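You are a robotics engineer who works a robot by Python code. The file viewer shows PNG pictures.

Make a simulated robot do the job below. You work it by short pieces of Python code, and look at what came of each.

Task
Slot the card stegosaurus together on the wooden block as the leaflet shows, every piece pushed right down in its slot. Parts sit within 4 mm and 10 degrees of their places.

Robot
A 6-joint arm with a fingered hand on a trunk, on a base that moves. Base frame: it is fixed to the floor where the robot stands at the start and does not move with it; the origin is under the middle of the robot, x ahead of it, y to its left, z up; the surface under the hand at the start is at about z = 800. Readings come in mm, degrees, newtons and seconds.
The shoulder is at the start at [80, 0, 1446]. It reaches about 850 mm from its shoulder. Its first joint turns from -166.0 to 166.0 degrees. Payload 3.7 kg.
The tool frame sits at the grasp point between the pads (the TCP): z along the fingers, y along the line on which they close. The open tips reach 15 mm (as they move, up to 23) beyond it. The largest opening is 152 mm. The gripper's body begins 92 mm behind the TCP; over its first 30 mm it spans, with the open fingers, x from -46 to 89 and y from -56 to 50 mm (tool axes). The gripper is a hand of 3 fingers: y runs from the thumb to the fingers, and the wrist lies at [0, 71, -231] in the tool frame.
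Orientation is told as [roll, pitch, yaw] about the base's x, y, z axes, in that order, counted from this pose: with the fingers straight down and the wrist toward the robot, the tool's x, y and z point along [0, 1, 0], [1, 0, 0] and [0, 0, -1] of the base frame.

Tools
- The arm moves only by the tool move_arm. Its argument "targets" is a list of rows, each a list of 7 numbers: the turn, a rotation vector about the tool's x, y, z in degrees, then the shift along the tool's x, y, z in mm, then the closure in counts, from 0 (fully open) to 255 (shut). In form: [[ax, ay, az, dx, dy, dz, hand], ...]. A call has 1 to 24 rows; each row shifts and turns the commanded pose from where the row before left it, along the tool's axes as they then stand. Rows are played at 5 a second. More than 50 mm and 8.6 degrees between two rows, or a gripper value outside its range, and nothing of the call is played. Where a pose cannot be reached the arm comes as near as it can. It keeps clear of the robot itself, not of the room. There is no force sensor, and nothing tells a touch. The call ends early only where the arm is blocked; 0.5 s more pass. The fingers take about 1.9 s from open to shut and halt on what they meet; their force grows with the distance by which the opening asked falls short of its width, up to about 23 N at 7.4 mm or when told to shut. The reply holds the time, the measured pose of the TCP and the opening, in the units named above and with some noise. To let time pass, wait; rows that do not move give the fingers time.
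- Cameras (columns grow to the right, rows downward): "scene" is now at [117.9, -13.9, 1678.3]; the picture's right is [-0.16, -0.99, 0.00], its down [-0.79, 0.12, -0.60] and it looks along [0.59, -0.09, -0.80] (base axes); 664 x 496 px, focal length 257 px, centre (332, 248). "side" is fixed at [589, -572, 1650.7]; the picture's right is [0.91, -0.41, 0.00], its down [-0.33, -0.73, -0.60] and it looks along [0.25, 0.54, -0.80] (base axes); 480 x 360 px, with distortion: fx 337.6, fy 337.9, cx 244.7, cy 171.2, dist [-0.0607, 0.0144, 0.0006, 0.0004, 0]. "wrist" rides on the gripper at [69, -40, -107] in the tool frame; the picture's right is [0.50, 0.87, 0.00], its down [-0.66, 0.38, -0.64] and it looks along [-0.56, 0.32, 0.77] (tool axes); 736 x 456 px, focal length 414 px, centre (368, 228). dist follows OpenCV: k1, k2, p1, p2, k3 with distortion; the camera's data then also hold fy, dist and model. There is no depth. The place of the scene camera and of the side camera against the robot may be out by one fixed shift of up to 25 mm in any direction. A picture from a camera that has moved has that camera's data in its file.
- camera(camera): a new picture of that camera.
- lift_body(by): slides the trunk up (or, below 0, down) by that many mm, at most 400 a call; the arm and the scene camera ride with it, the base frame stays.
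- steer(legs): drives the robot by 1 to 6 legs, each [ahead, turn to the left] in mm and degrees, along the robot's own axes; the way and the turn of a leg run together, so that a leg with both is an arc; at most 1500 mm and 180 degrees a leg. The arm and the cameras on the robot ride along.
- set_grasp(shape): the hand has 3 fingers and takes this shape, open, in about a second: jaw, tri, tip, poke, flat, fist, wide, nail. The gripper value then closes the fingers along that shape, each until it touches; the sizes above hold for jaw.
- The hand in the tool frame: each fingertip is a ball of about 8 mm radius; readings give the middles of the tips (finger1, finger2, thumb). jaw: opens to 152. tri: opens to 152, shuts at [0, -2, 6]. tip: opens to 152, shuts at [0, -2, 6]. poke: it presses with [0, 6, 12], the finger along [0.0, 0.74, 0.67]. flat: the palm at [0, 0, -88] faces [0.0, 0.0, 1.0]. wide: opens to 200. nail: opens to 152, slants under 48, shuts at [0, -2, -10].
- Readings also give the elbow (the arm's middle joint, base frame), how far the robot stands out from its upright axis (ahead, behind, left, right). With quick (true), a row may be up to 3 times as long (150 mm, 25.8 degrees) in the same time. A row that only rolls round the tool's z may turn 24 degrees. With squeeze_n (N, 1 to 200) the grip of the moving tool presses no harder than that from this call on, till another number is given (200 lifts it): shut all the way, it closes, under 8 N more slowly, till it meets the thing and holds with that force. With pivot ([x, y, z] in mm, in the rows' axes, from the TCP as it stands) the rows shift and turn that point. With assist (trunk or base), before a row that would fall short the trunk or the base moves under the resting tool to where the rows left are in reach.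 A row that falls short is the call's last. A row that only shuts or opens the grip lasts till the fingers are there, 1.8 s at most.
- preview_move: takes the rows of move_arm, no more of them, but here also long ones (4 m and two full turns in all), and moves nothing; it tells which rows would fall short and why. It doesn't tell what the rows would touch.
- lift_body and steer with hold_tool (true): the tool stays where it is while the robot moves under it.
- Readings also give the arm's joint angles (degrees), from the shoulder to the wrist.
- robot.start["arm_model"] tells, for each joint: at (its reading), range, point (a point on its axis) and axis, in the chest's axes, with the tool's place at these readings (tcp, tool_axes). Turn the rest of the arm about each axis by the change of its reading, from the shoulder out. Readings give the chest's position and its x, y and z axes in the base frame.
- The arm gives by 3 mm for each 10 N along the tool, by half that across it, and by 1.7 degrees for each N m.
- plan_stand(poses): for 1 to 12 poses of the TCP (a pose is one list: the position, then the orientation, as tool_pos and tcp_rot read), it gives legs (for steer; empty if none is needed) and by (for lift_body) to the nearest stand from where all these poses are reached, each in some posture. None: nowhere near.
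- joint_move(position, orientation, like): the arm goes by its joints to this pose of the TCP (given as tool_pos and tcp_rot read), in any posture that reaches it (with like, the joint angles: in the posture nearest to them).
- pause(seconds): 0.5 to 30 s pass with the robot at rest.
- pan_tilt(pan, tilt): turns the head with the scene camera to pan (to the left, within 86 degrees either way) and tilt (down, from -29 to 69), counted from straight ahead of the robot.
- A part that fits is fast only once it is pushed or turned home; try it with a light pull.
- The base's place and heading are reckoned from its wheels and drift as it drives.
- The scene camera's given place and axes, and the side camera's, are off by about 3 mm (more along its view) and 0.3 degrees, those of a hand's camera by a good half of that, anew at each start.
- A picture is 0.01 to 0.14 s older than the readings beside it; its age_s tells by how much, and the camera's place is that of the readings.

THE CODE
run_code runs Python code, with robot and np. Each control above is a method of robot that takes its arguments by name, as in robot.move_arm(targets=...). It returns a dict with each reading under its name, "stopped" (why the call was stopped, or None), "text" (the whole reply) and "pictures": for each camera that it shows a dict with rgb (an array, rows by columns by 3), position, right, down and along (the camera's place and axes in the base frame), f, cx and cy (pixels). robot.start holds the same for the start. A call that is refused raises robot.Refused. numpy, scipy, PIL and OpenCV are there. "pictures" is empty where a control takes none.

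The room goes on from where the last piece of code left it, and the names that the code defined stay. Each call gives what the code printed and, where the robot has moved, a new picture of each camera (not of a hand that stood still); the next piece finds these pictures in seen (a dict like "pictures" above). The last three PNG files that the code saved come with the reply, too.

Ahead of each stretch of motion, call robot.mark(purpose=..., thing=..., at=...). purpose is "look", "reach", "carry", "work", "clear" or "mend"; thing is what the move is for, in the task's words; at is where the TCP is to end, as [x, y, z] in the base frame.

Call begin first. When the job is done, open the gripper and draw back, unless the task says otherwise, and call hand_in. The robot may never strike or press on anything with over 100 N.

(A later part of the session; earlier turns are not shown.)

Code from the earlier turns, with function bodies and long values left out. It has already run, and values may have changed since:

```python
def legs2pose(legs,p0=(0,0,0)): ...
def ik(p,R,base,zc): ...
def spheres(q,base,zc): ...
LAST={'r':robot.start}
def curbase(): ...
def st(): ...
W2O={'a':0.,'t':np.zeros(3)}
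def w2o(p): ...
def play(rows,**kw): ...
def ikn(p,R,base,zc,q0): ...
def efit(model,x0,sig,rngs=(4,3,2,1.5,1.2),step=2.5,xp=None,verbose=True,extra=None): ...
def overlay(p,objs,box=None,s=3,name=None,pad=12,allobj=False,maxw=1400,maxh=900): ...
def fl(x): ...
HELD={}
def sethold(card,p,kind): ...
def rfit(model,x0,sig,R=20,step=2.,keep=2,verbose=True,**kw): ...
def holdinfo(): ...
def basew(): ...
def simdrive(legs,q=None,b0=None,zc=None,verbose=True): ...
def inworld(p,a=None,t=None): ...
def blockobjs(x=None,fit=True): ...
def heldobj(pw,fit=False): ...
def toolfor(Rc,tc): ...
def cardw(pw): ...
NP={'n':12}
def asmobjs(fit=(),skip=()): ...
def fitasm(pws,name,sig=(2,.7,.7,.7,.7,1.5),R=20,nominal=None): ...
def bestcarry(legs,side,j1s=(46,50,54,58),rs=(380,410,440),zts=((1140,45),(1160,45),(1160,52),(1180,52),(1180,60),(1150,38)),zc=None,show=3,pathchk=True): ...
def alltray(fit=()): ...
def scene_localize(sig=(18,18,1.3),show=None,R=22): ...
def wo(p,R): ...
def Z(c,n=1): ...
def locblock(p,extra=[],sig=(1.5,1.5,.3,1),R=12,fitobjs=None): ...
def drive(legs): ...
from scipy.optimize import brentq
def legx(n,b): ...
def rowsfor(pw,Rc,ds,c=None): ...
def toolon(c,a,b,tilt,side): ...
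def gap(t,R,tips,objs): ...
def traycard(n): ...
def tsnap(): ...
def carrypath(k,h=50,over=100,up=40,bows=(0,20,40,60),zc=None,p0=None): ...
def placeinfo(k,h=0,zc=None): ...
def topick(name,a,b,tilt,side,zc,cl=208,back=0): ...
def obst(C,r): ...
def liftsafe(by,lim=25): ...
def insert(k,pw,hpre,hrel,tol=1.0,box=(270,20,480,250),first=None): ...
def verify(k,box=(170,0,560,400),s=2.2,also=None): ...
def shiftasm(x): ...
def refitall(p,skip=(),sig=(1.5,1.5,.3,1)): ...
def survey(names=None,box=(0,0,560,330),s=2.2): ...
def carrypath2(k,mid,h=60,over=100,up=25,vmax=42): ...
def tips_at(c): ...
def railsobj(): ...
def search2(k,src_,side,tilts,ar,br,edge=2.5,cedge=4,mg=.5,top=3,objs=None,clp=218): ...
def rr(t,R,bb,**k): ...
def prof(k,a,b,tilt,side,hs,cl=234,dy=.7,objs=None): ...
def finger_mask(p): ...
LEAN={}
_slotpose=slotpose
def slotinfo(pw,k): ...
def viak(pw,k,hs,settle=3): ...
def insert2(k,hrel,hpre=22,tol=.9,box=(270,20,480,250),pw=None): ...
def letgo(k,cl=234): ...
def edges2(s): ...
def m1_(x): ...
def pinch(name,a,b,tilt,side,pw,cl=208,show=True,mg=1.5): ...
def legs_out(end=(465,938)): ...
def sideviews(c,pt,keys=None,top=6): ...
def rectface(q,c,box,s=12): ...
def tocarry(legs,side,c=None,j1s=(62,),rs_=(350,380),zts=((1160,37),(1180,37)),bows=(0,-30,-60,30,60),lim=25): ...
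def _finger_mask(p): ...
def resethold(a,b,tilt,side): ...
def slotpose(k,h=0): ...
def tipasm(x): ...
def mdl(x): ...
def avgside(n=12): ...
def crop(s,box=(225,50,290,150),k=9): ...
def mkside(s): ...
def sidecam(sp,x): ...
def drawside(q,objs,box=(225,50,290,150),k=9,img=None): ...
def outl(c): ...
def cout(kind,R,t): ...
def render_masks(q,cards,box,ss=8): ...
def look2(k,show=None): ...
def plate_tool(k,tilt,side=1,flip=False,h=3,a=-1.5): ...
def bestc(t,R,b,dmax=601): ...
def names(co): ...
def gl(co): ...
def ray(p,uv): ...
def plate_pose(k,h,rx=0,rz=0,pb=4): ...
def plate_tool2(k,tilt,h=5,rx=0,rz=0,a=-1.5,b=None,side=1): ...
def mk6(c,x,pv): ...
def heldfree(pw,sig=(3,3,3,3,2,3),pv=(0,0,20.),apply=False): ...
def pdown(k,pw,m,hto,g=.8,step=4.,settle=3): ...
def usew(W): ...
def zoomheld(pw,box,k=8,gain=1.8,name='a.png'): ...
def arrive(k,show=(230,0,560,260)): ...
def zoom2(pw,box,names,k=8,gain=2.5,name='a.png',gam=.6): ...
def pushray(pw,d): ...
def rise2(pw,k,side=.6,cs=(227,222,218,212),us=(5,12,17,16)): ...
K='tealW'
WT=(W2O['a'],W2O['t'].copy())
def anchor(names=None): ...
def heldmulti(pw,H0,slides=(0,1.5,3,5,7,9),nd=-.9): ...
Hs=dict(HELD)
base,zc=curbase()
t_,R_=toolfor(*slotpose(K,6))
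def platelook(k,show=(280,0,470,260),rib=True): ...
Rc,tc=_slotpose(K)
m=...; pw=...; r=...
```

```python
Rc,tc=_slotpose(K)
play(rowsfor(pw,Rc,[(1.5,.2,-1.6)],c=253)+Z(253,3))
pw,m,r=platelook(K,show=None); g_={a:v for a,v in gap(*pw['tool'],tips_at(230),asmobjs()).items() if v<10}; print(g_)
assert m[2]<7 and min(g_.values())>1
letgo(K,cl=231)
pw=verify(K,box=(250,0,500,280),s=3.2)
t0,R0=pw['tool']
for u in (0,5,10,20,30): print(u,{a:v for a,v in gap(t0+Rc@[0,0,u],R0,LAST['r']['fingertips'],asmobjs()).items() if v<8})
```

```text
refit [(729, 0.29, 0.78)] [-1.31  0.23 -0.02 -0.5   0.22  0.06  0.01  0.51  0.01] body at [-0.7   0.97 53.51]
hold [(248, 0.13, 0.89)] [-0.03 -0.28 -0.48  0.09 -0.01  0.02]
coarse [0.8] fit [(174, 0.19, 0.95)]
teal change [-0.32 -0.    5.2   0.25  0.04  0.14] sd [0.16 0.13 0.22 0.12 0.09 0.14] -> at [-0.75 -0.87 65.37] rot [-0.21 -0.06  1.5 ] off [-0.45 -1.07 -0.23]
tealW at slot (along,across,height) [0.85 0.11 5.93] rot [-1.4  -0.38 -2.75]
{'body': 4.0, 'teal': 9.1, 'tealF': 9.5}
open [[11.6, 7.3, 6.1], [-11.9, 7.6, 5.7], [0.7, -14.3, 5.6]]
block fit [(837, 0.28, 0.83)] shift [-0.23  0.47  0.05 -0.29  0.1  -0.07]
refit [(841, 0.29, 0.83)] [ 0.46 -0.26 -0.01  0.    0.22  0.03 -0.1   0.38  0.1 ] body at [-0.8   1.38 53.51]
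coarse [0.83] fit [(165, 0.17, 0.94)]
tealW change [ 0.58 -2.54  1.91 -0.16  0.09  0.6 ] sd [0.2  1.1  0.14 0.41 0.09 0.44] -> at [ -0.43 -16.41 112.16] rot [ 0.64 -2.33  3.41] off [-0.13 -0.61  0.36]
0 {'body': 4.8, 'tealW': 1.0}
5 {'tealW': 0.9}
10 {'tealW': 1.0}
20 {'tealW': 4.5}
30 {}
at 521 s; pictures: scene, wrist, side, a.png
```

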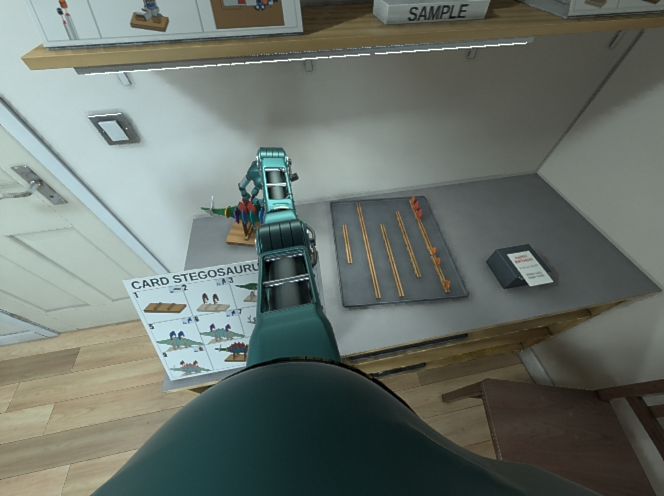

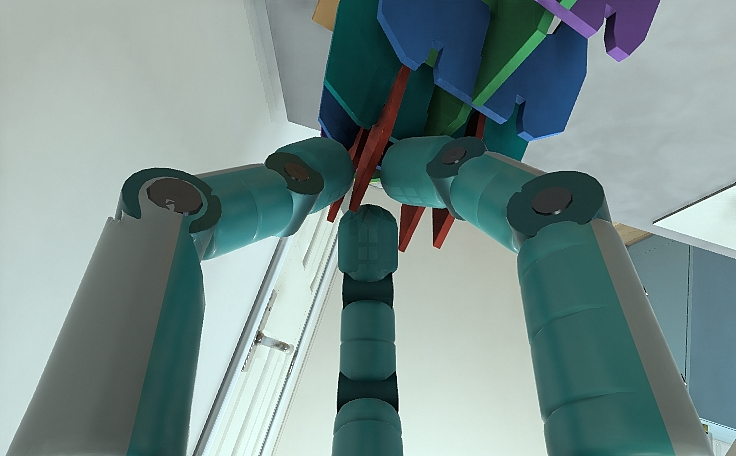

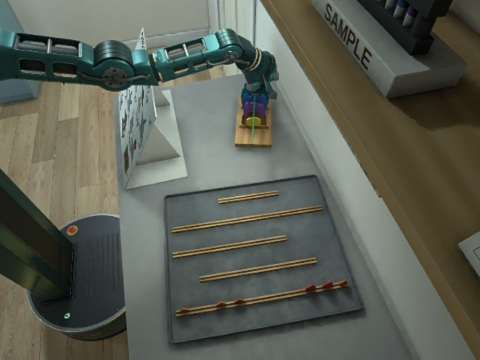

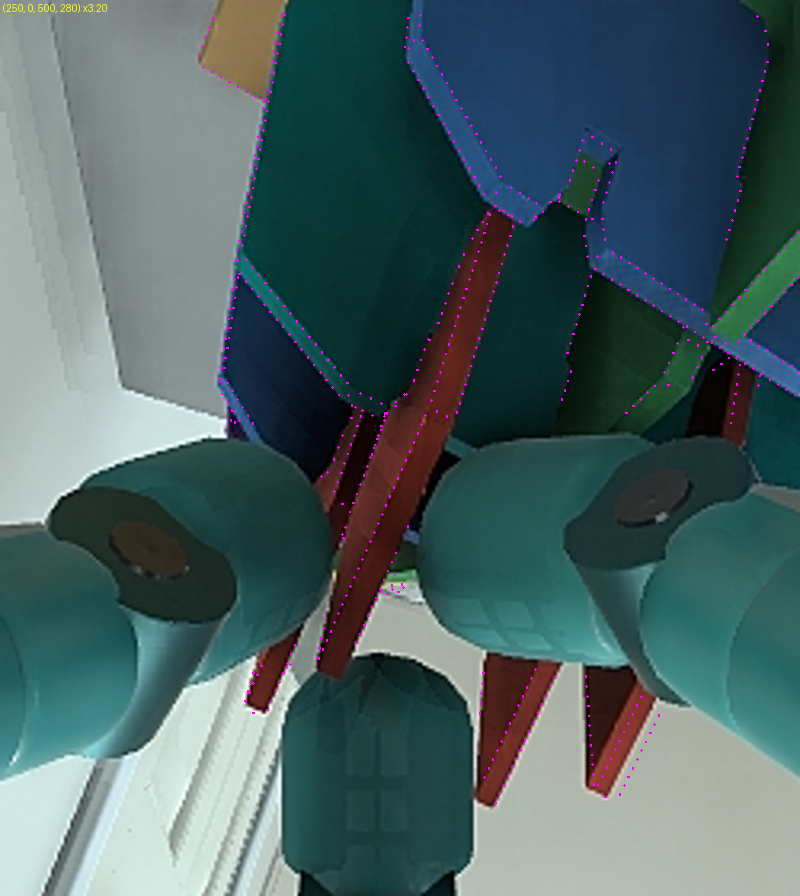

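```python
rise2(pw,K,side=0)
p=tsnap(); pw=refitall(p)
for k in ('teal','tealF','tealW','blueT','blueTF','blueTW'): fitasm([pw],k,sig=(1.5,1.5,3,.5,.4,.7),R=8)
overlay(pw,blockobjs()+asmobjs(('all',)),box=(250,0,570,220),s=3.2,name='b.png')
WB=(W2O['a'],W2O['t'].copy()); print('block frame',basew()); usew(WT); print('tray frame',basew())
b=basew(); l1=[0,-93-b[2]]; b1=np.array(legs2pose([l1],b)); 
def f_(L):
    b2=np.array(legs2pose([[L,0]],b1)); r_=(158-b2[0])/np.sin(np.radians(93)); return [fl(l1),[L,0],fl([r_*np.radians(93),93])]
legsB=f_(brentq(lambda L:legs2pose(f_(L),b)[1]-8,100,300)); print(legsB)
bc=bestcarry(legsB,1,j1s=(0,10,20),rs=(400,440,480),zts=((1130,42),(1160,42)),show=4)
```

```text
5 {'tealW': 2.4}
17 {}
34 {}
50 {}
refit [(996, 0.24, 0.9)] [ 2.45 -1.39 -0.2   0.47  0.24 -0.12 -0.15 -0.11 -0.65] body at [-0.95  1.08 53.5 ]
coarse [0.99] fit [(164, 0.17, 1.0)]
teal change [ 0.24  0.19  0.15 -0.11  0.02  0.24] sd [0.3  0.14 0.14 0.2  0.35 0.27] -> at [-0.98 -0.53 65.61] rot [ 0.03 -0.43  1.65] off [-0.68 -0.73  0.01]
coarse [0.95] fit [(162, 0.13, 1.0)]
tealF change [ 1.25  0.5   3.14 -0.2  -0.06 -0.28] sd [0.16 0.36 0.21 0.28 0.15 0.39] -> at [ -0.99  16.16 111.34] rot [-0.22  0.03  2.98] off [-0.69 -0.04 -0.46]
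coarse [0.98] fit [(125, 0.12, 0.99)]
tealW change [-0.    1.04  0.46  0.22  0.13  0.32] sd [0.15 0.73 0.15 0.4  0.09 0.52] -> at [ -0.38 -15.9  112.67] rot [-0.05 -1.27  3.89] off [-0.08 -0.1   0.87]
coarse [0.96] fit [(130, 0.21, 0.99)]
blueT change [-0.16 -0.06 -0.19 -0.    0.03 -0.1 ] sd [0.46 0.23 0.27 0.23 0.37 0.32] -> at [29.87  0.15 68.69] rot [ 0.45 -0.26  2.14] off [ 0.27 -0.05  0.49]
coarse [0.95] fit [(91, 0.11, 1.0)]
blueTF change [ 0.21 -0.88 -0.03  0.01  0.03  0.01] sd [0.29 0.8  0.23 0.43 0.16 0.5 ] -> at [ 29.03  16.33 107.54] rot [-0.14 -0.44  3.14] off [-0.57  0.13 -0.46]
coarse [0.86] fit [(124, 0.18, 0.98)]
blueTW change [ 0.13 -0.46 -0.84  0.04  0.19 -0.05] sd [0.14 0.85 0.18 0.45 0.07 0.54] -> at [ 30.64 -15.55 108.57] rot [ 0.06 -2.29  3.56] off [1.04 0.25 0.57]
block frame [153.25 201.24  -1.47]
tray frame [152.74 208.06  -2.22]
[[0.0, -90.77528695409228], [184.59059804044185, 0], [24.246694466127252, 93.0]]
(61, 20, 480, 1160, 42, {'leaf': 61, 'wall': 222, 'shelf': 98, 'handle': 779, 'table': 252, 'cab': 302, 'chair': 352})
(59, 20, 400, 1130, 42, {'leaf': 59, 'wall': 297, 'shelf': 172, 'handle': 788, 'table': 199, 'cab': 302, 'chair': 352})
(59, 20, 400, 1160, 42, {'leaf': 59, 'wall': 297, 'shelf': 149, 'handle': 784, 'table': 221, 'cab': 302, 'chair': 352})
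(59, 20, 440, 1160, 42, {'leaf': 59, 'wall': 260, 'shelf': 124, 'handle': 781, 'table': 234, 'cab': 302, 'chair': 352})
at 523 s; pictures: scene, wrist, side, b.png
```

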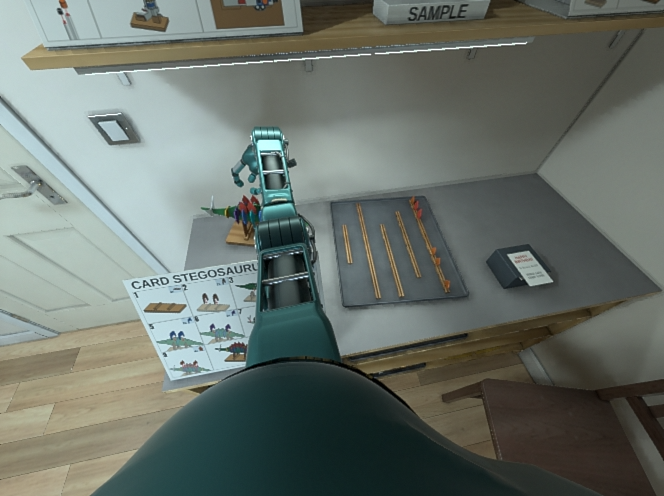

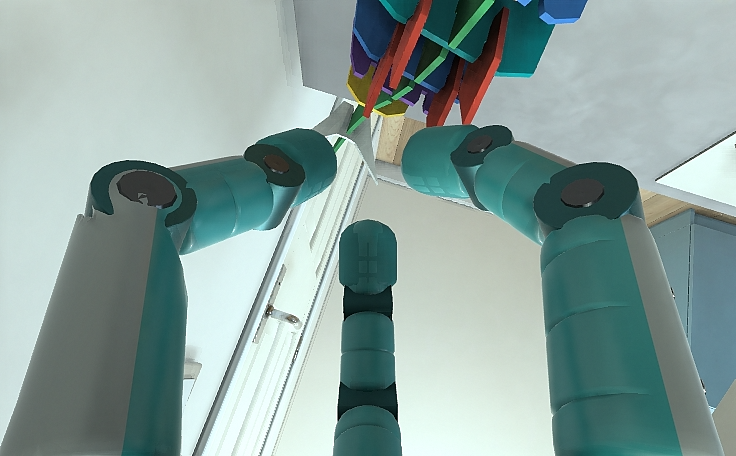

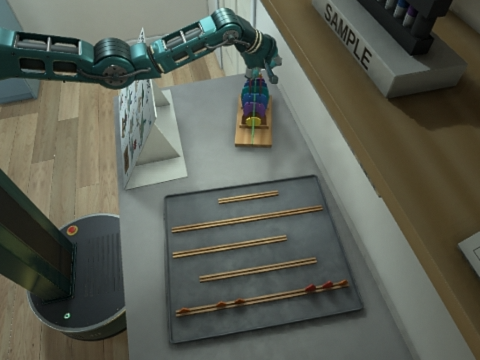

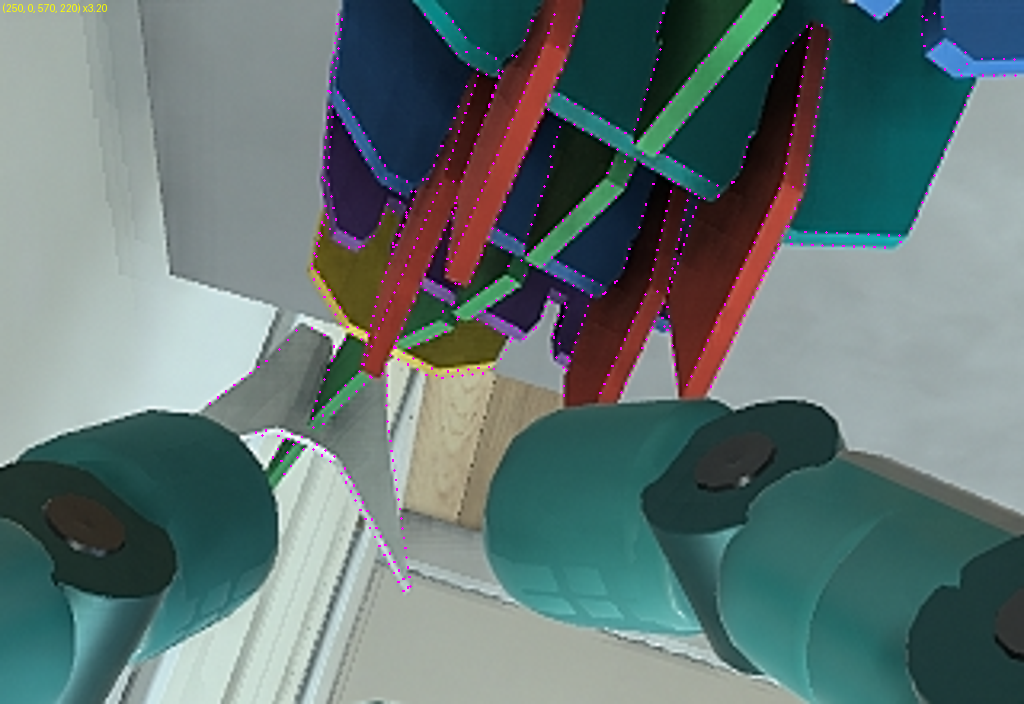

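```python
K='blueHF'; PICK=('r6',-1.5,34,42,1)
robot.mark(purpose='reach',thing='red plate',at=fl(w2o(toolon(traycard('r6'),*PICK[1:])[0])))
tocarry(legsB,1,j1s=(20,),rs_=(480,),zts=((1140,42),),bows=(0,20,40,60,-30))
bb,w=simdrive(legsB); assert min(w.values())>40
ok=drive(legsB[:2]); print(ok)
NP['n']+=1; 
try: scene_localize(show='b.png')
except Exception as e: print('ERR',e)
print(basew())
```

```text
(59, 20, 480, 1140, 42, {'leaf': 59, 'wall': 222, 'shelf': 108, 'handle': 780, 'table': 239, 'cab': 302, 'chair': 352})
to carry {'leaf': 38, 'wall': 81, 'shelf': 40, 'handle': 450, 'table': 239, 'model': 91} bow 40 rows 14
  leg (0, -90.8) -> [153. 208. -93.] tcp [-169. -427. 1139.]
  leg (185, 0) -> [143.3  23.6 -93. ] tcp [-179. -612. 1139.]
  leg (24, 93.0) -> [158.2   7.9   0. ] tcp [ 809. -281. 1139.]
{'leaf': 62, 'wall': 222, 'shelf': 108, 'handle': 783, 'table': 240, 'cab': 302, 'chair': 352}
odometry [135.92  19.92 -96.22] taken [139.61  21.79 -94.61]
True
coarse [0.94, 0.93] fit [(564, 0.25, 0.98)]
localize [-4.89  0.22  0.46] [0.58 0.15 0.05] q 0.98
base [143.37  24.75 -95.07]
[143.37  24.75 -95.07]
at 532 s; pictures: scene, wrist, side, b.png
```

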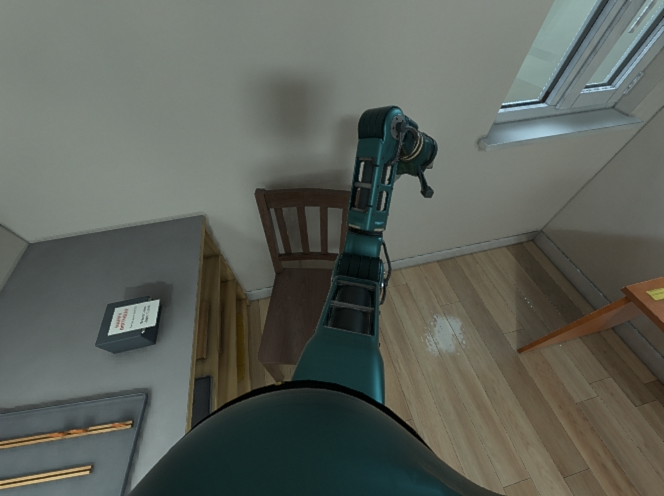

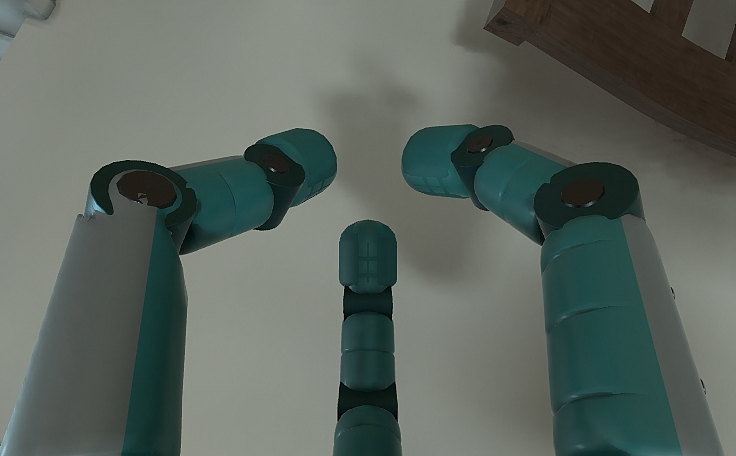

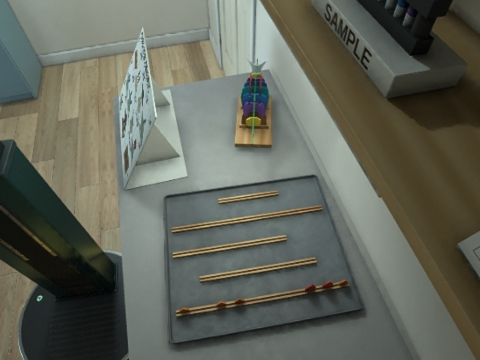

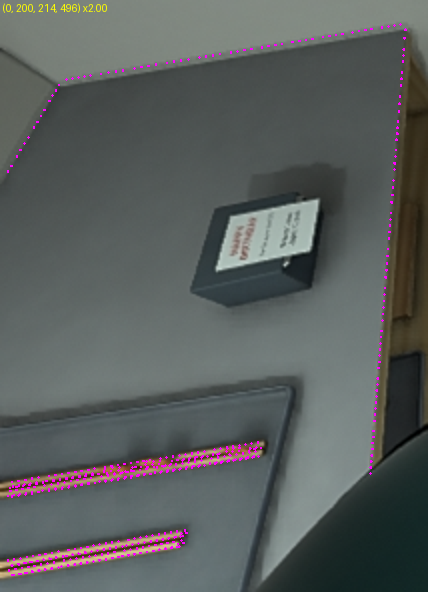

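```python
b=basew(); r_=(160-b[0])/np.sin(np.radians(95)); legs=[[r_*np.radians(93.5),93.5]]; bb,w=simdrive(legs); assert min(w.values())>40
ok=drive(legs); print(ok)
scene_localize(show='b.png'); b=basew(); print(b)
for n,tls,pb in (('r6',(35,40,45),34),('r5',(30,35,40),37),('o4',(45,50,55),25)):
    for tl in tls:
        t,R=toolon(traycard(n),-1,pb,tl,1); print(n,tl,rr(t,R,b))
for k,tls,ln in (('blueHF',(35,40,45),(0,0)),('blueHW',(30,35,40),(0,0)),('purHF',(45,50,55),(0,0)),('purHW',(30,35,40),(0,0))):
    for tl in tls:
        t,R=plate_tool2(k,tl,h=6,rx=ln[0],rz=ln[1],a=-1,b=36 if k[0]=='b' else 26); print(k,tl,ln,rr(t,R,b))
```

```text
leg (27, 93.5) -> [159.5   6.6  -1.6] tcp [ 803. -299. 1139.]
{'leaf': 221, 'wall': 228, 'shelf': 111, 'handle': 948, 'table': 240, 'cab': 300, 'chair': 351}
odometry [158.53   9.9    1.43] taken [159.04   8.25  -0.07]
True
coarse [0.87] fit [(849, 0.36, 0.93)]
localize [ 1.25  9.08 -0.1 ] [0.13 0.2  0.02] q 0.93
base [159.21  -1.42   0.03]
[159.21  -1.42   0.03]
r6 35 c69@1160(1050-1160 m41)
r6 40 c63@1200(1050-1200 m48)
r6 45 c56@1230(1080-1230 m52)
r5 30 c78@1260(1050-1260 m46)
r5 35 c72@1280(1070-1280 m51)
r5 40 c66@1300(1110-1300 m55)
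o4 45 c47@1070(1050-1070 m32)
o4 50 c39@1130(1050-1130 m42)
o4 55 c31@1130(1080-1150 m46)
blueHF 35 (0, 0) c58@1360(1320-1360 m40)
blueHF 40 (0, 0) c53@1370(1330-1370 m43)
blueHF 45 (0, 0) c48@1380(1340-1380 m43)
blueHW 30 (0, 0) --
blueHW 35 (0, 0) c20@1260
blueHW 40 (0, 0) c32@1300(1290-1300 m31)
purHF 45 (0, 0) c45@1380(1330-1380 m41)
purHF 50 (0, 0) c41@1380(1230-1380 m44)
purHF 55 (0, 0) c41@1380(1050-1380 m48)
purHW 30 (0, 0) c18@1250
purHW 35 (0, 0) c30@1290(1280-1290 m32)
purHW 40 (0, 0) c37@1310(1290-1310 m35)
at 536 s; pictures: scene, wrist, side, b.png
```

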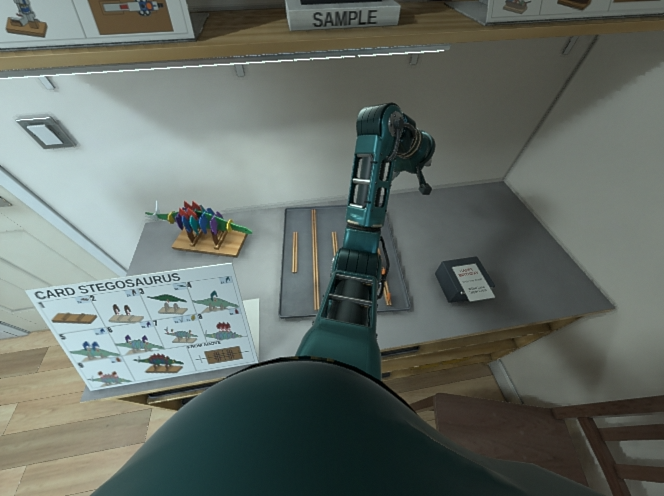

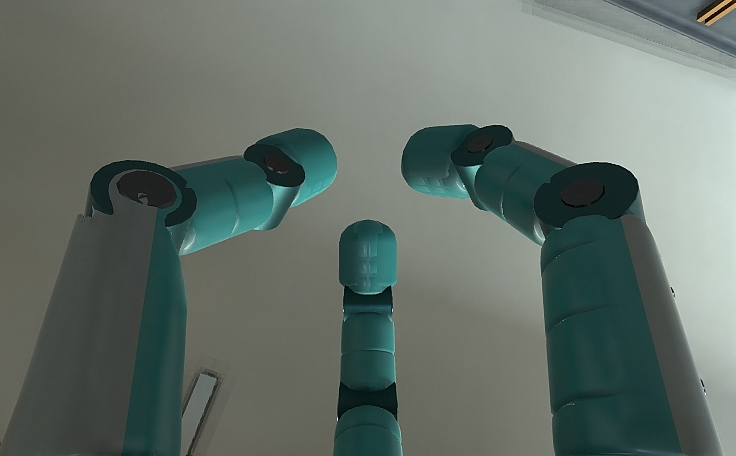

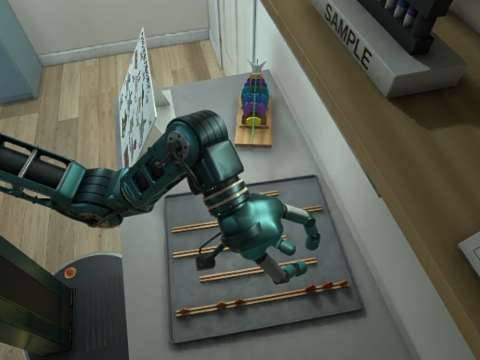

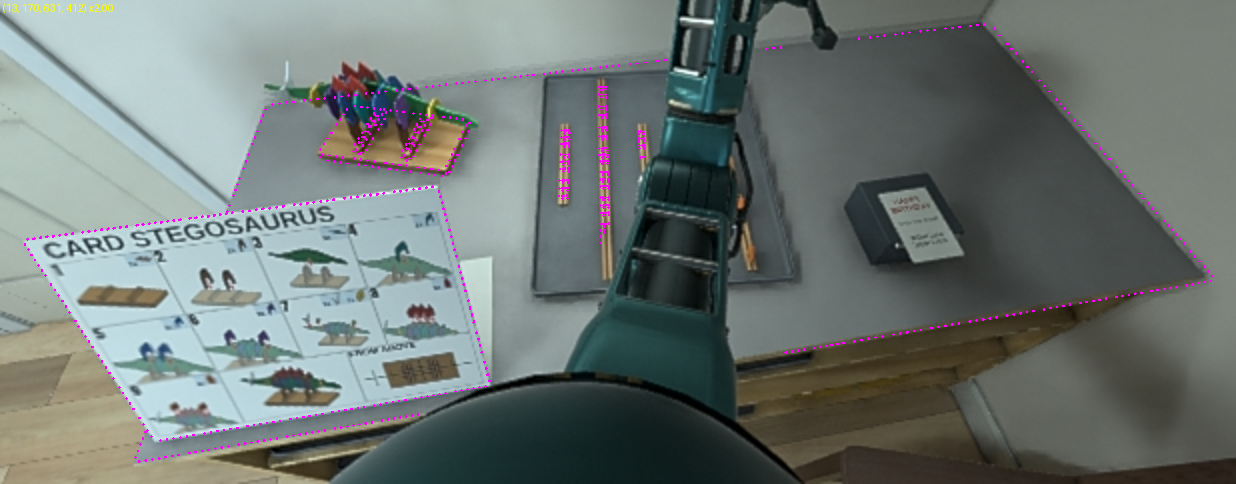

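```python
pw=topick(*PICK,zc=1195,cl=212)
overlay(pw,alltray(('all','rails')),box=(200,0,560,260),s=3,name='a.png'); st()
```

```text
reach at pinch 592
approach {'leaf': 212, 'wall': 125, 'shelf': 99, 'handle': 938, 'table': 227, 'model': 405} bow 0 end [ 19.  54.   0.  52. -35. -62. -84.] {'leaf': 195, 'wall': 125, 'shelf': 270, 'handle': 938, 'table': 106}
coarse [0.85, 0.72] fit [(737, 0.24, 0.98)]
tray shift [ 8.81  1.23  0.56 -0.12] sd [0.15 0.01 0.02 0.04] base [153.15   2.91  -0.53] dz -0.1
hover err [-10.55   2.13   0.9 ]
{'t': 539.9, 'tool_pos': [838.7, -329.7, 891.4], 'tcp_rot': [-42.1, 0.0, 76.6], 'width': 26.8, 'fingertips': [[18.3, 11.6, 6.8], [-19.7, 11.1, 6.0], [0.1, -20.8, 5.9]], 'joint angles': [18.9, 53.3, 0.0, 53.8, -34.9, -63.4, -83.8], 'robot x, y, heading': [136.1, 34.4, -7.4], 'chest position': [129.8, 34.2, 1196.1]}
at 540 s; pictures: scene, wrist, side, a.png
```

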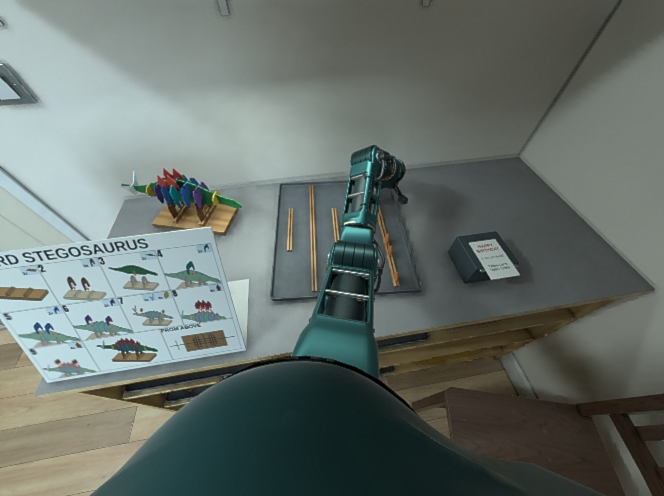

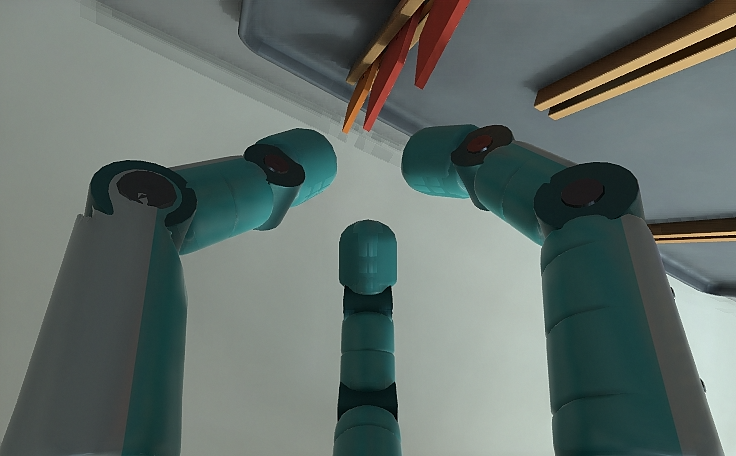

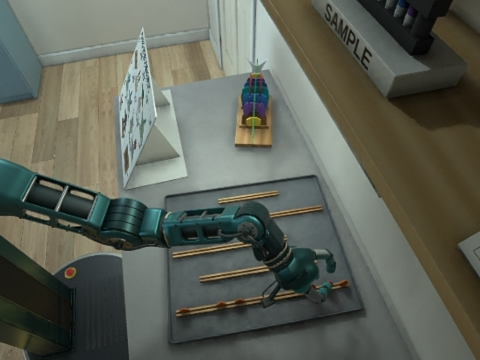

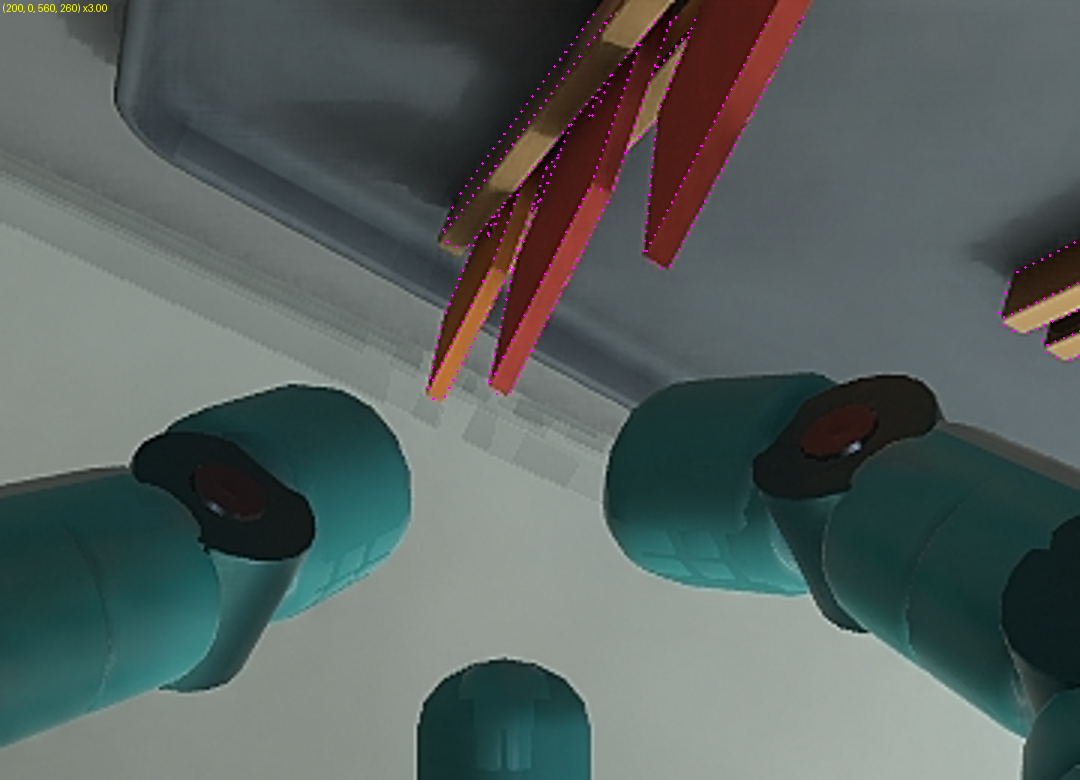

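```python
base,zc=curbase(); g,R=toolon(traycard('r6'),*PICK[1:]); d_=ik(*wo(g,R),base,zc)[1]; print(d_); assert d_<603
pw=pinch(*PICK,pw,cl=212)
WT=(W2O['a'],W2O['t'].copy())
anchor()
# carry over the offset between the tray's and the block's frames seen at the last stand
LEAN.pop(K,None)
for zc in (1350,1360,1370):
    print(zc); 
    for h in (40,7): 
        try: placeinfo(K,h,zc)
        except Exception as e: print(e)
out=carrypath(K,h=45,over=88,up=0,bows=(0,20,40),zc=1360)
```

```text
599.2127739807455
nearest rail6 7.1
coarse [0.82] fit [(781, 0.24, 0.92)]
tray shift [-0.73 -1.14 -0.1  -0.06] sd [0.06 0.01 0.02 0.03] base [153.59   2.68  -0.44] dz -0.2
piece [ 0.72  0.23 -0.67] [(298, 0.12, 0.98)]
err [-1.98 -0.04 -0.42] [-0.03 -0.21 -0.02]
[[4.9, 3.4, 5.7], [-5.8, 3.4, 4.9], [0.4, -9.8, 4.8]]
held fit [(170, 0.11, 0.82)] q 0.83 change [-0.18  0.19  1.33 -0.19  1.13  1.32] | pinch in card [-1.35 -1.13 32.66], normal in tool [0.02, 1.0, -0.014], tilt -42.0
[[4.9, 3.4, 5.7], [-5.8, 3.4, 4.9], [0.4, -9.8, 4.8]]
teal [ 0.41 -0.01 -0.18] [-0.03 -1.14  1.92]
blueT [-0.18  0.61  0.27] [ 0.39 -0.98  2.41]
blueH [ 0.39 -0.39  0.67] [ 0.65 -0.95 -2.74]
purH [ 0.45 -0.22 -0.5 ] [ 0.03  0.48 -1.06]
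purT [-0.29  0.38  0.62] [-0.28 -0.51 -0.09]
yelH [ 0.45 -0.2  -0.37] [0.28 0.09 3.19]
spk [-0.45 -0.19  0.66] [ 0.75 -0.46  1.36]
yelT [-0.45 -0.07  0.71] [-0.29  0.44  1.  ]
blueTF [ 0.22 -0.02 -0.87] [0.13 0.   1.  ]
blueTW [ 0.28  0.02 -0.01] [ 0.3  -1.85  1.42]
tealF [ 0.5   0.3  -0.35] [0.21 0.05 1.32]
tealW [-0.08  0.2   0.74] [ 0.36 -1.26  2.23]
1350
h 40 reach 583 [ -19.   52.    0.   46.   -3.  -43. -122.] {'leaf': 43, 'wall': 124, 'shelf': 161, 'handle': 470, 'table': 221} open {} shut {}
h 7 reach 594 [ -19.   53.    0.   38.   -3.  -35. -121.] {'leaf': 36, 'wall': 124, 'shelf': 193, 'handle': 470, 'table': 188} open {'body': 5.9, 'blueH': 5.0, 'tealF': 8.0} shut {'body': 8.6, 'blueH': 6.7, 'tealF': 10.1}
1360
h 40 reach 586 [ -19.   52.    0.   44.   -3.  -41. -122.] {'leaf': 50, 'wall': 124, 'shelf': 161, 'handle': 470, 'table': 221} open {} shut {}
h 7 reach 598 [ -19.   54.    0.   34.   -3.  -32. -121.] {'leaf': 44, 'wall': 124, 'shelf': 193, 'handle': 470, 'table': 188} open {'body': 5.9, 'blueH': 5.0, 'tealF': 8.0} shut {'body': 8.6, 'blueH': 6.7, 'tealF': 10.1}
1370
h 40 reach 589 [ -19.   53.    0.   42.   -3.  -38. -121.] {'leaf': 57, 'wall': 124, 'shelf': 161, 'handle': 470, 'table': 221} open {} shut {}
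h 7 reach 601 [ -19.   55.    0.   29.   -4.  -29. -120.] {'leaf': 52, 'wall': 124, 'shelf': 193, 'handle': 470, 'table': 188} open {'body': 5.9, 'blueH': 5.0, 'tealF': 8.0} shut {'body': 8.6, 'blueH': 6.7, 'tealF': 10.1}
0 {'leaf': 51, 'wall': 74, 'shelf': 116, 'handle': 470, 'table': 226, 'model': 28, 'held': 39, 'd': 600} 18
20 {'leaf': 51, 'wall': 74, 'shelf': 103, 'handle': 470, 'table': 226, 'model': 28, 'held': 39, 'd': 599} 18
40 {'leaf': 51, 'wall': 74, 'shelf': 85, 'handle': 470, 'table': 226, 'model': 28, 'held': 41, 'd': 598} 18
at 543 s; pictures: scene, wrist, side, a.png
```

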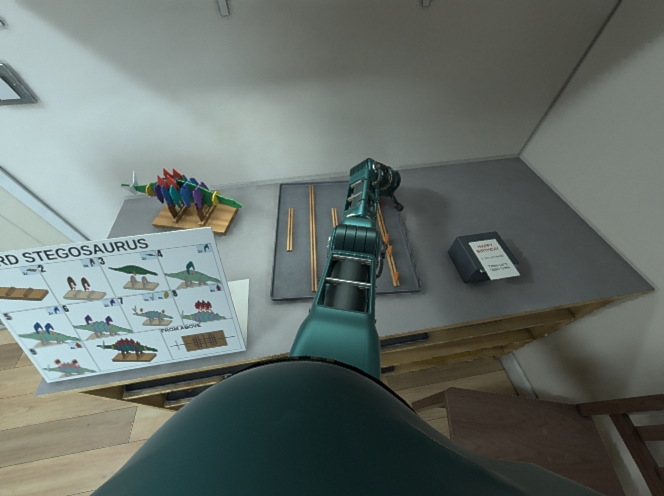

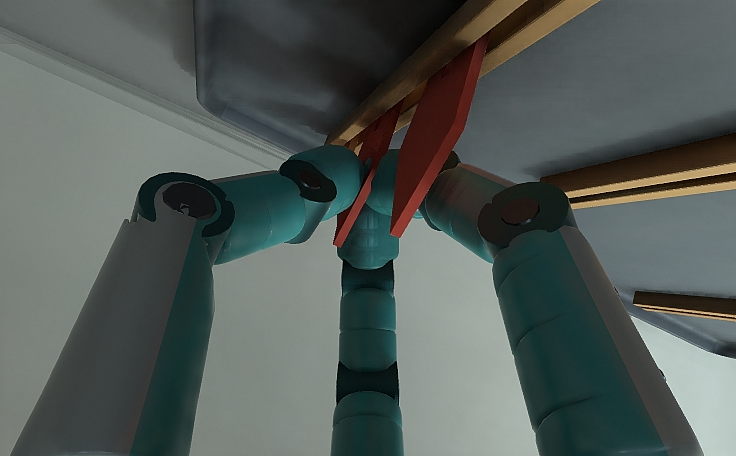

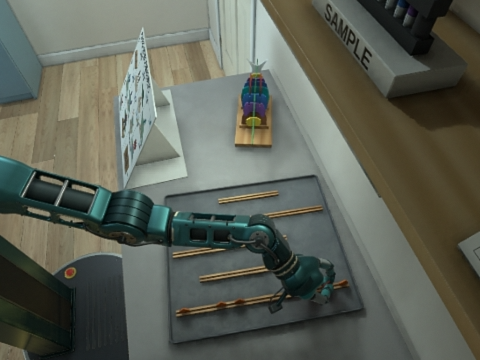

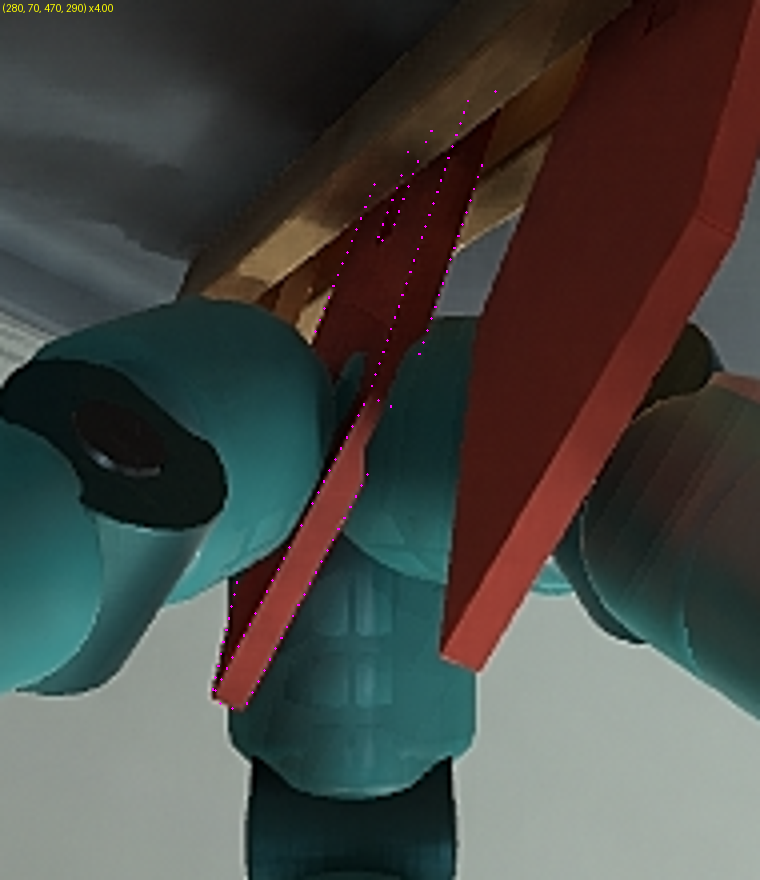

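```python
robot.mark(purpose='carry',thing='red plate',at=fl(toolfor(*slotpose(K,7))[0]))
liftsafe(1360-curbase()[1])
p=tsnap(); q_=inworld(p); Hs=dict(HELD); heldmulti(q_,Hs,slides=(0,3))
out=carrypath(K,h=50,over=90,up=0,bows=(20,)); assert out[0][0]>33
r=play(out[0][2]+Z(253,3)); print(r.get('stopped'))
def arrive(k,show=(230,0,560,260),slides=(0,2,5,8),push=.5):
    p=tsnap(); Hb=dict(HELD); HELD.clear(); pw=locblock(p,asmobjs(('all',)),sig=(4,4,.5,2.5),R=20); HELD.update(Hb)
    pw=refitall(p); LAST['pw']=pw
    heldmulti(pw,Hb,slides=slides); pushray(pw,push); HELD['push']=push
    fitasm([pw],k[:-1],sig=(.7,1,3,.5,.15,.4),R=6)
    m,r=slotinfo(pw,k)
    overlay(pw,blockobjs()+asmobjs(('all',))+[heldobj(pw,True)],box=show,s=3.4,name='a.png'); return pw,m,r
pw,m,r=arrive(K,slides=(0,2)); placeinfo(K,6)
```

```text
trunk 1196 by 164 {'leaf': 198, 'wall': 116, 'shelf': 151, 'handle': 935, 'table': 77}
0 [(434, 0.11, 0.96)] pinch in card [-0.13 -0.76 32.24], normal in tool [0.023, 1.0, -0.018], tilt -42.2
3 [(433, 0.11, 0.96)] pinch in card [-0.13 -0.76 32.25], normal in tool [0.023, 1.0, -0.018], tilt -42.2
taken pinch in card [-0.13 -0.76 32.24], normal in tool [0.023, 1.0, -0.018], tilt -42.2
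20 {'leaf': 49, 'wall': 73, 'shelf': 102, 'handle': 469, 'table': 229, 'model': 31, 'held': 43, 'd': 598} 17
None
block fit [(1032, 0.24, 0.95)] shift [ 0.84 -1.88 -0.87  1.43 -0.   -0.13]
refit [(1030, 0.24, 0.95)] [ 0.02 -0.01  0.    0.    0.05 -0.03 -0.   -0.    0.15] body at [-0.95  1.12 53.5 ]
0 [(442, 0.11, 0.95)] pinch in card [-0.06 -0.59 32.35], normal in tool [0.019, 1.0, -0.023], tilt -41.5
2 [(442, 0.11, 0.95)] pinch in card [-0.06 -0.59 32.36], normal in tool [0.019, 1.0, -0.023], tilt -41.5
taken pinch in card [-0.06 -0.59 32.35], normal in tool [0.019, 1.0, -0.023], tilt -41.5
coarse [0.92] fit [(141, 0.14, 0.97)]
blueH change [ 0.18 -0.07  0.35  0.16 -0.    0.2 ] sd [0.33 0.15 0.24 0.17 0.15 0.26] -> at [-30.42  -0.3   69.04] rot [ 0.85 -0.16 -2.65] off [-0.57 -0.5   1.04]
blueHF at slot (along,across,height) [ 2.15  2.98 47.54] rot [ 0.26 -0.69  0.74]
h 6 reach 596 [ -19.   53.    0.   36.   -6.  -34. -119.] {'leaf': 40, 'wall': 124, 'shelf': 193, 'handle': 469, 'table': 188} open {'body': 5.0, 'blueH': 3.7, 'tealF': 7.3} shut {'body': 7.9, 'blueH': 5.4, 'tealF': 9.2}
at 550 s; pictures: scene, wrist, side, a.png
```

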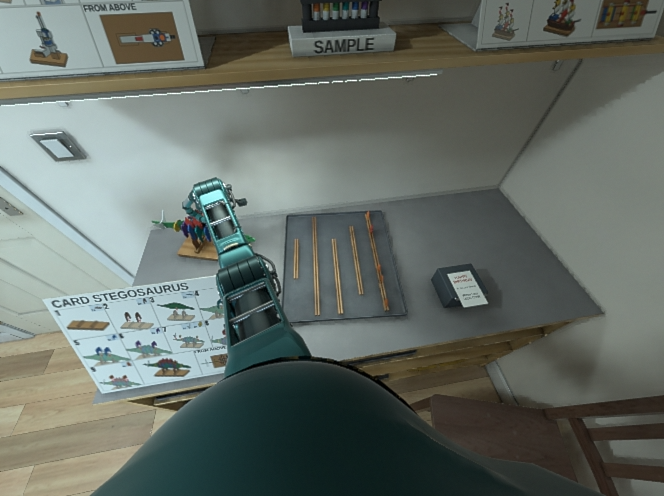

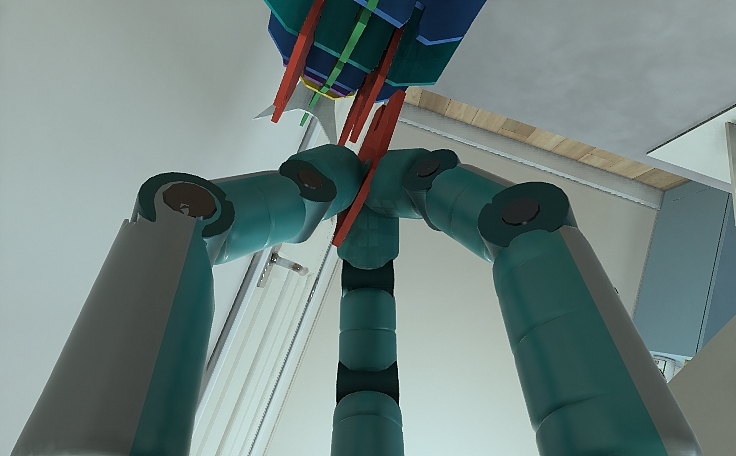

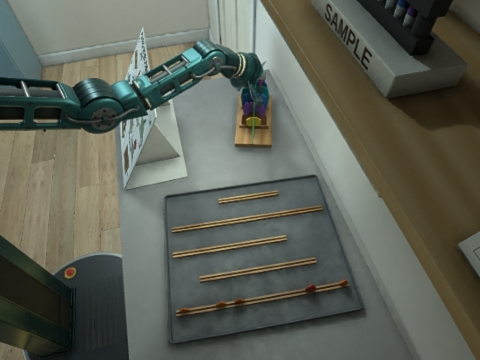

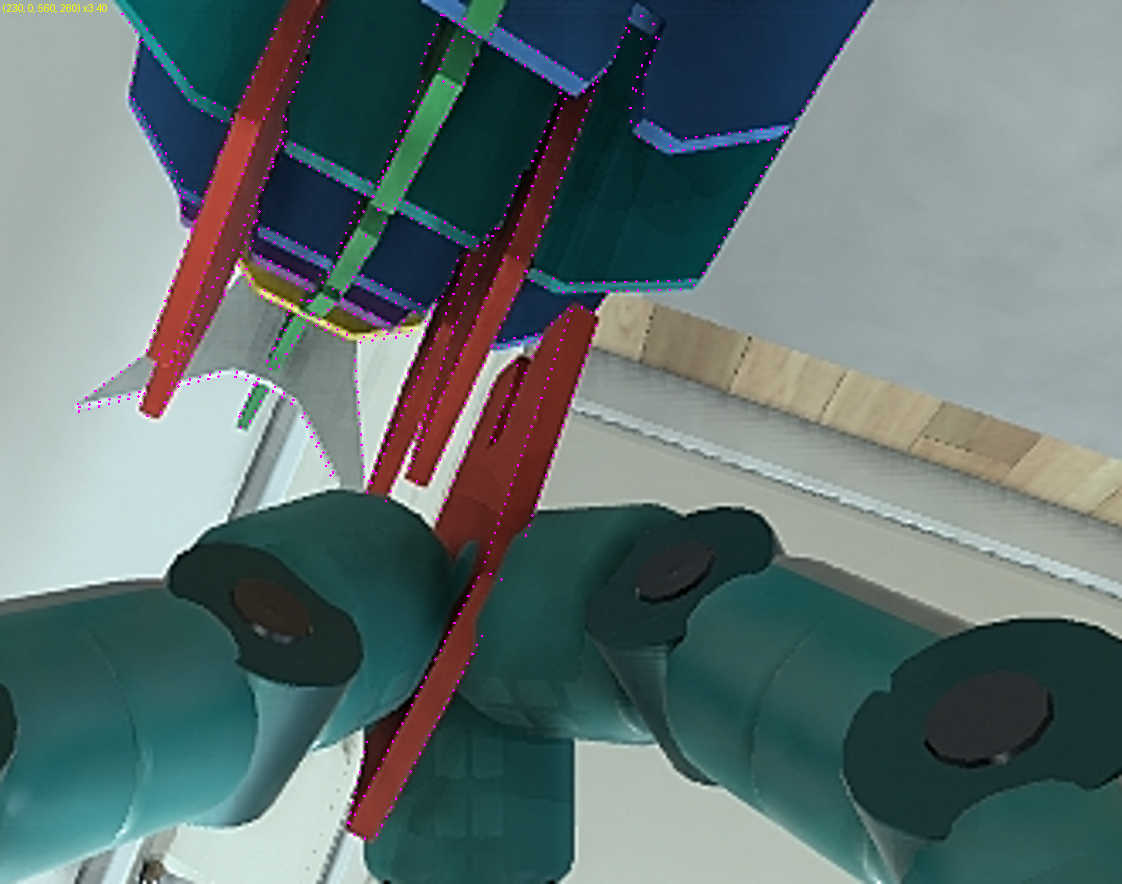

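```python
def platelook(k,show=(280,0,470,260),rib=True):
    p=tsnap(); pw=refitall(p); push=HELD.get('push',0)
    H1=dict(HELD); pushray(pw,-push); c=cardw(pw); oth=blockobjs(fit=False)+asmobjs(); pv=np.array([0,0,20.])
    x,sd=rfit(lambda x:[(pw,[mk6(c,x,pv)]+oth)],np.zeros(6),[1.5,1.5,1.5,.3,.3,1.5],R=6,step=1.,verbose=False); print('hold',efit.info,x)
    if np.abs(x[:3]).max()>.8 or np.abs(x[3:]).max()>.4: sethold(mk6(c,x,pv),pw,HELD['kind']); pushray(pw,push); print('hold changed:',holdinfo())
    else: HELD.update(H1)
    if rib: fitasm([pw],k[:-1],sig=(.4,.7,2,.4,.1,.2),R=6)
    LAST['pw']=pw; m,r=slotinfo(pw,k)
    if show: overlay(pw,blockobjs()+asmobjs(('all',))+[heldobj(pw,True)],box=show,s=3.4,name='a.png')
    return pw,m,r
LEAN[K]=(0,1.5,6)
viak(pw,K,[36,24.5])
pw,m,r=platelook(K)
if abs(m[:2]).max()<1.4 and abs(r).max()<1.5:
    pdown(K,pw,m,13.5,g=.7); pw,m,r=platelook(K)
```

```text
refit [(1026, 0.28, 0.93)] [-1.47  0.69  0.05  0.28  0.06 -0.03 -0.02  0.06  0.17] body at [-0.97  1.24 53.51]
hold [(442, 0.12, 0.95)] [-0.02  0.17 -0.24  0.03 -0.02 -0.05]
coarse [0.88] fit [(278, 0.18, 0.91)]
blueH change [ 0.17 -0.05  0.02  0.04  0.01  0.09] sd [0.16 0.08 0.14 0.08 0.1  0.09] -> at [-30.43  -0.28  69.13] rot [ 1.02 -0.04 -2.63] off [-0.58 -0.48  1.13]
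blueHF at slot (along,across,height) [-0.54  1.19 24.58] rot [-0.27  0.2  -0.02]
refit [(793, 0.33, 0.88)] [ 1.1  -0.24 -0.03 -1.01  0.16 -0.08  0.27 -0.04 -0.15] body at [-0.7   1.15 53.5 ]
hold [(439, 0.12, 0.96)] [-0.03  0.24 -0.17 -0.03 -0.02 -0.01]
coarse [0.9] fit [(293, 0.21, 0.95)]
blueH change [ 0.42  0.27 -1.58 -0.28 -0.02  0.18] sd [0.16 0.08 0.15 0.07 0.1  0.08] -> at [-30.17  -0.04  69.31] rot [ 1.44  0.08 -4.21] off [-0.32 -0.24  1.31]
blueHF at slot (along,across,height) [-0.87  0.86 13.67] rot [-0.5   0.59  1.59]
at 553 s; pictures: scene, wrist, side, a.png
```

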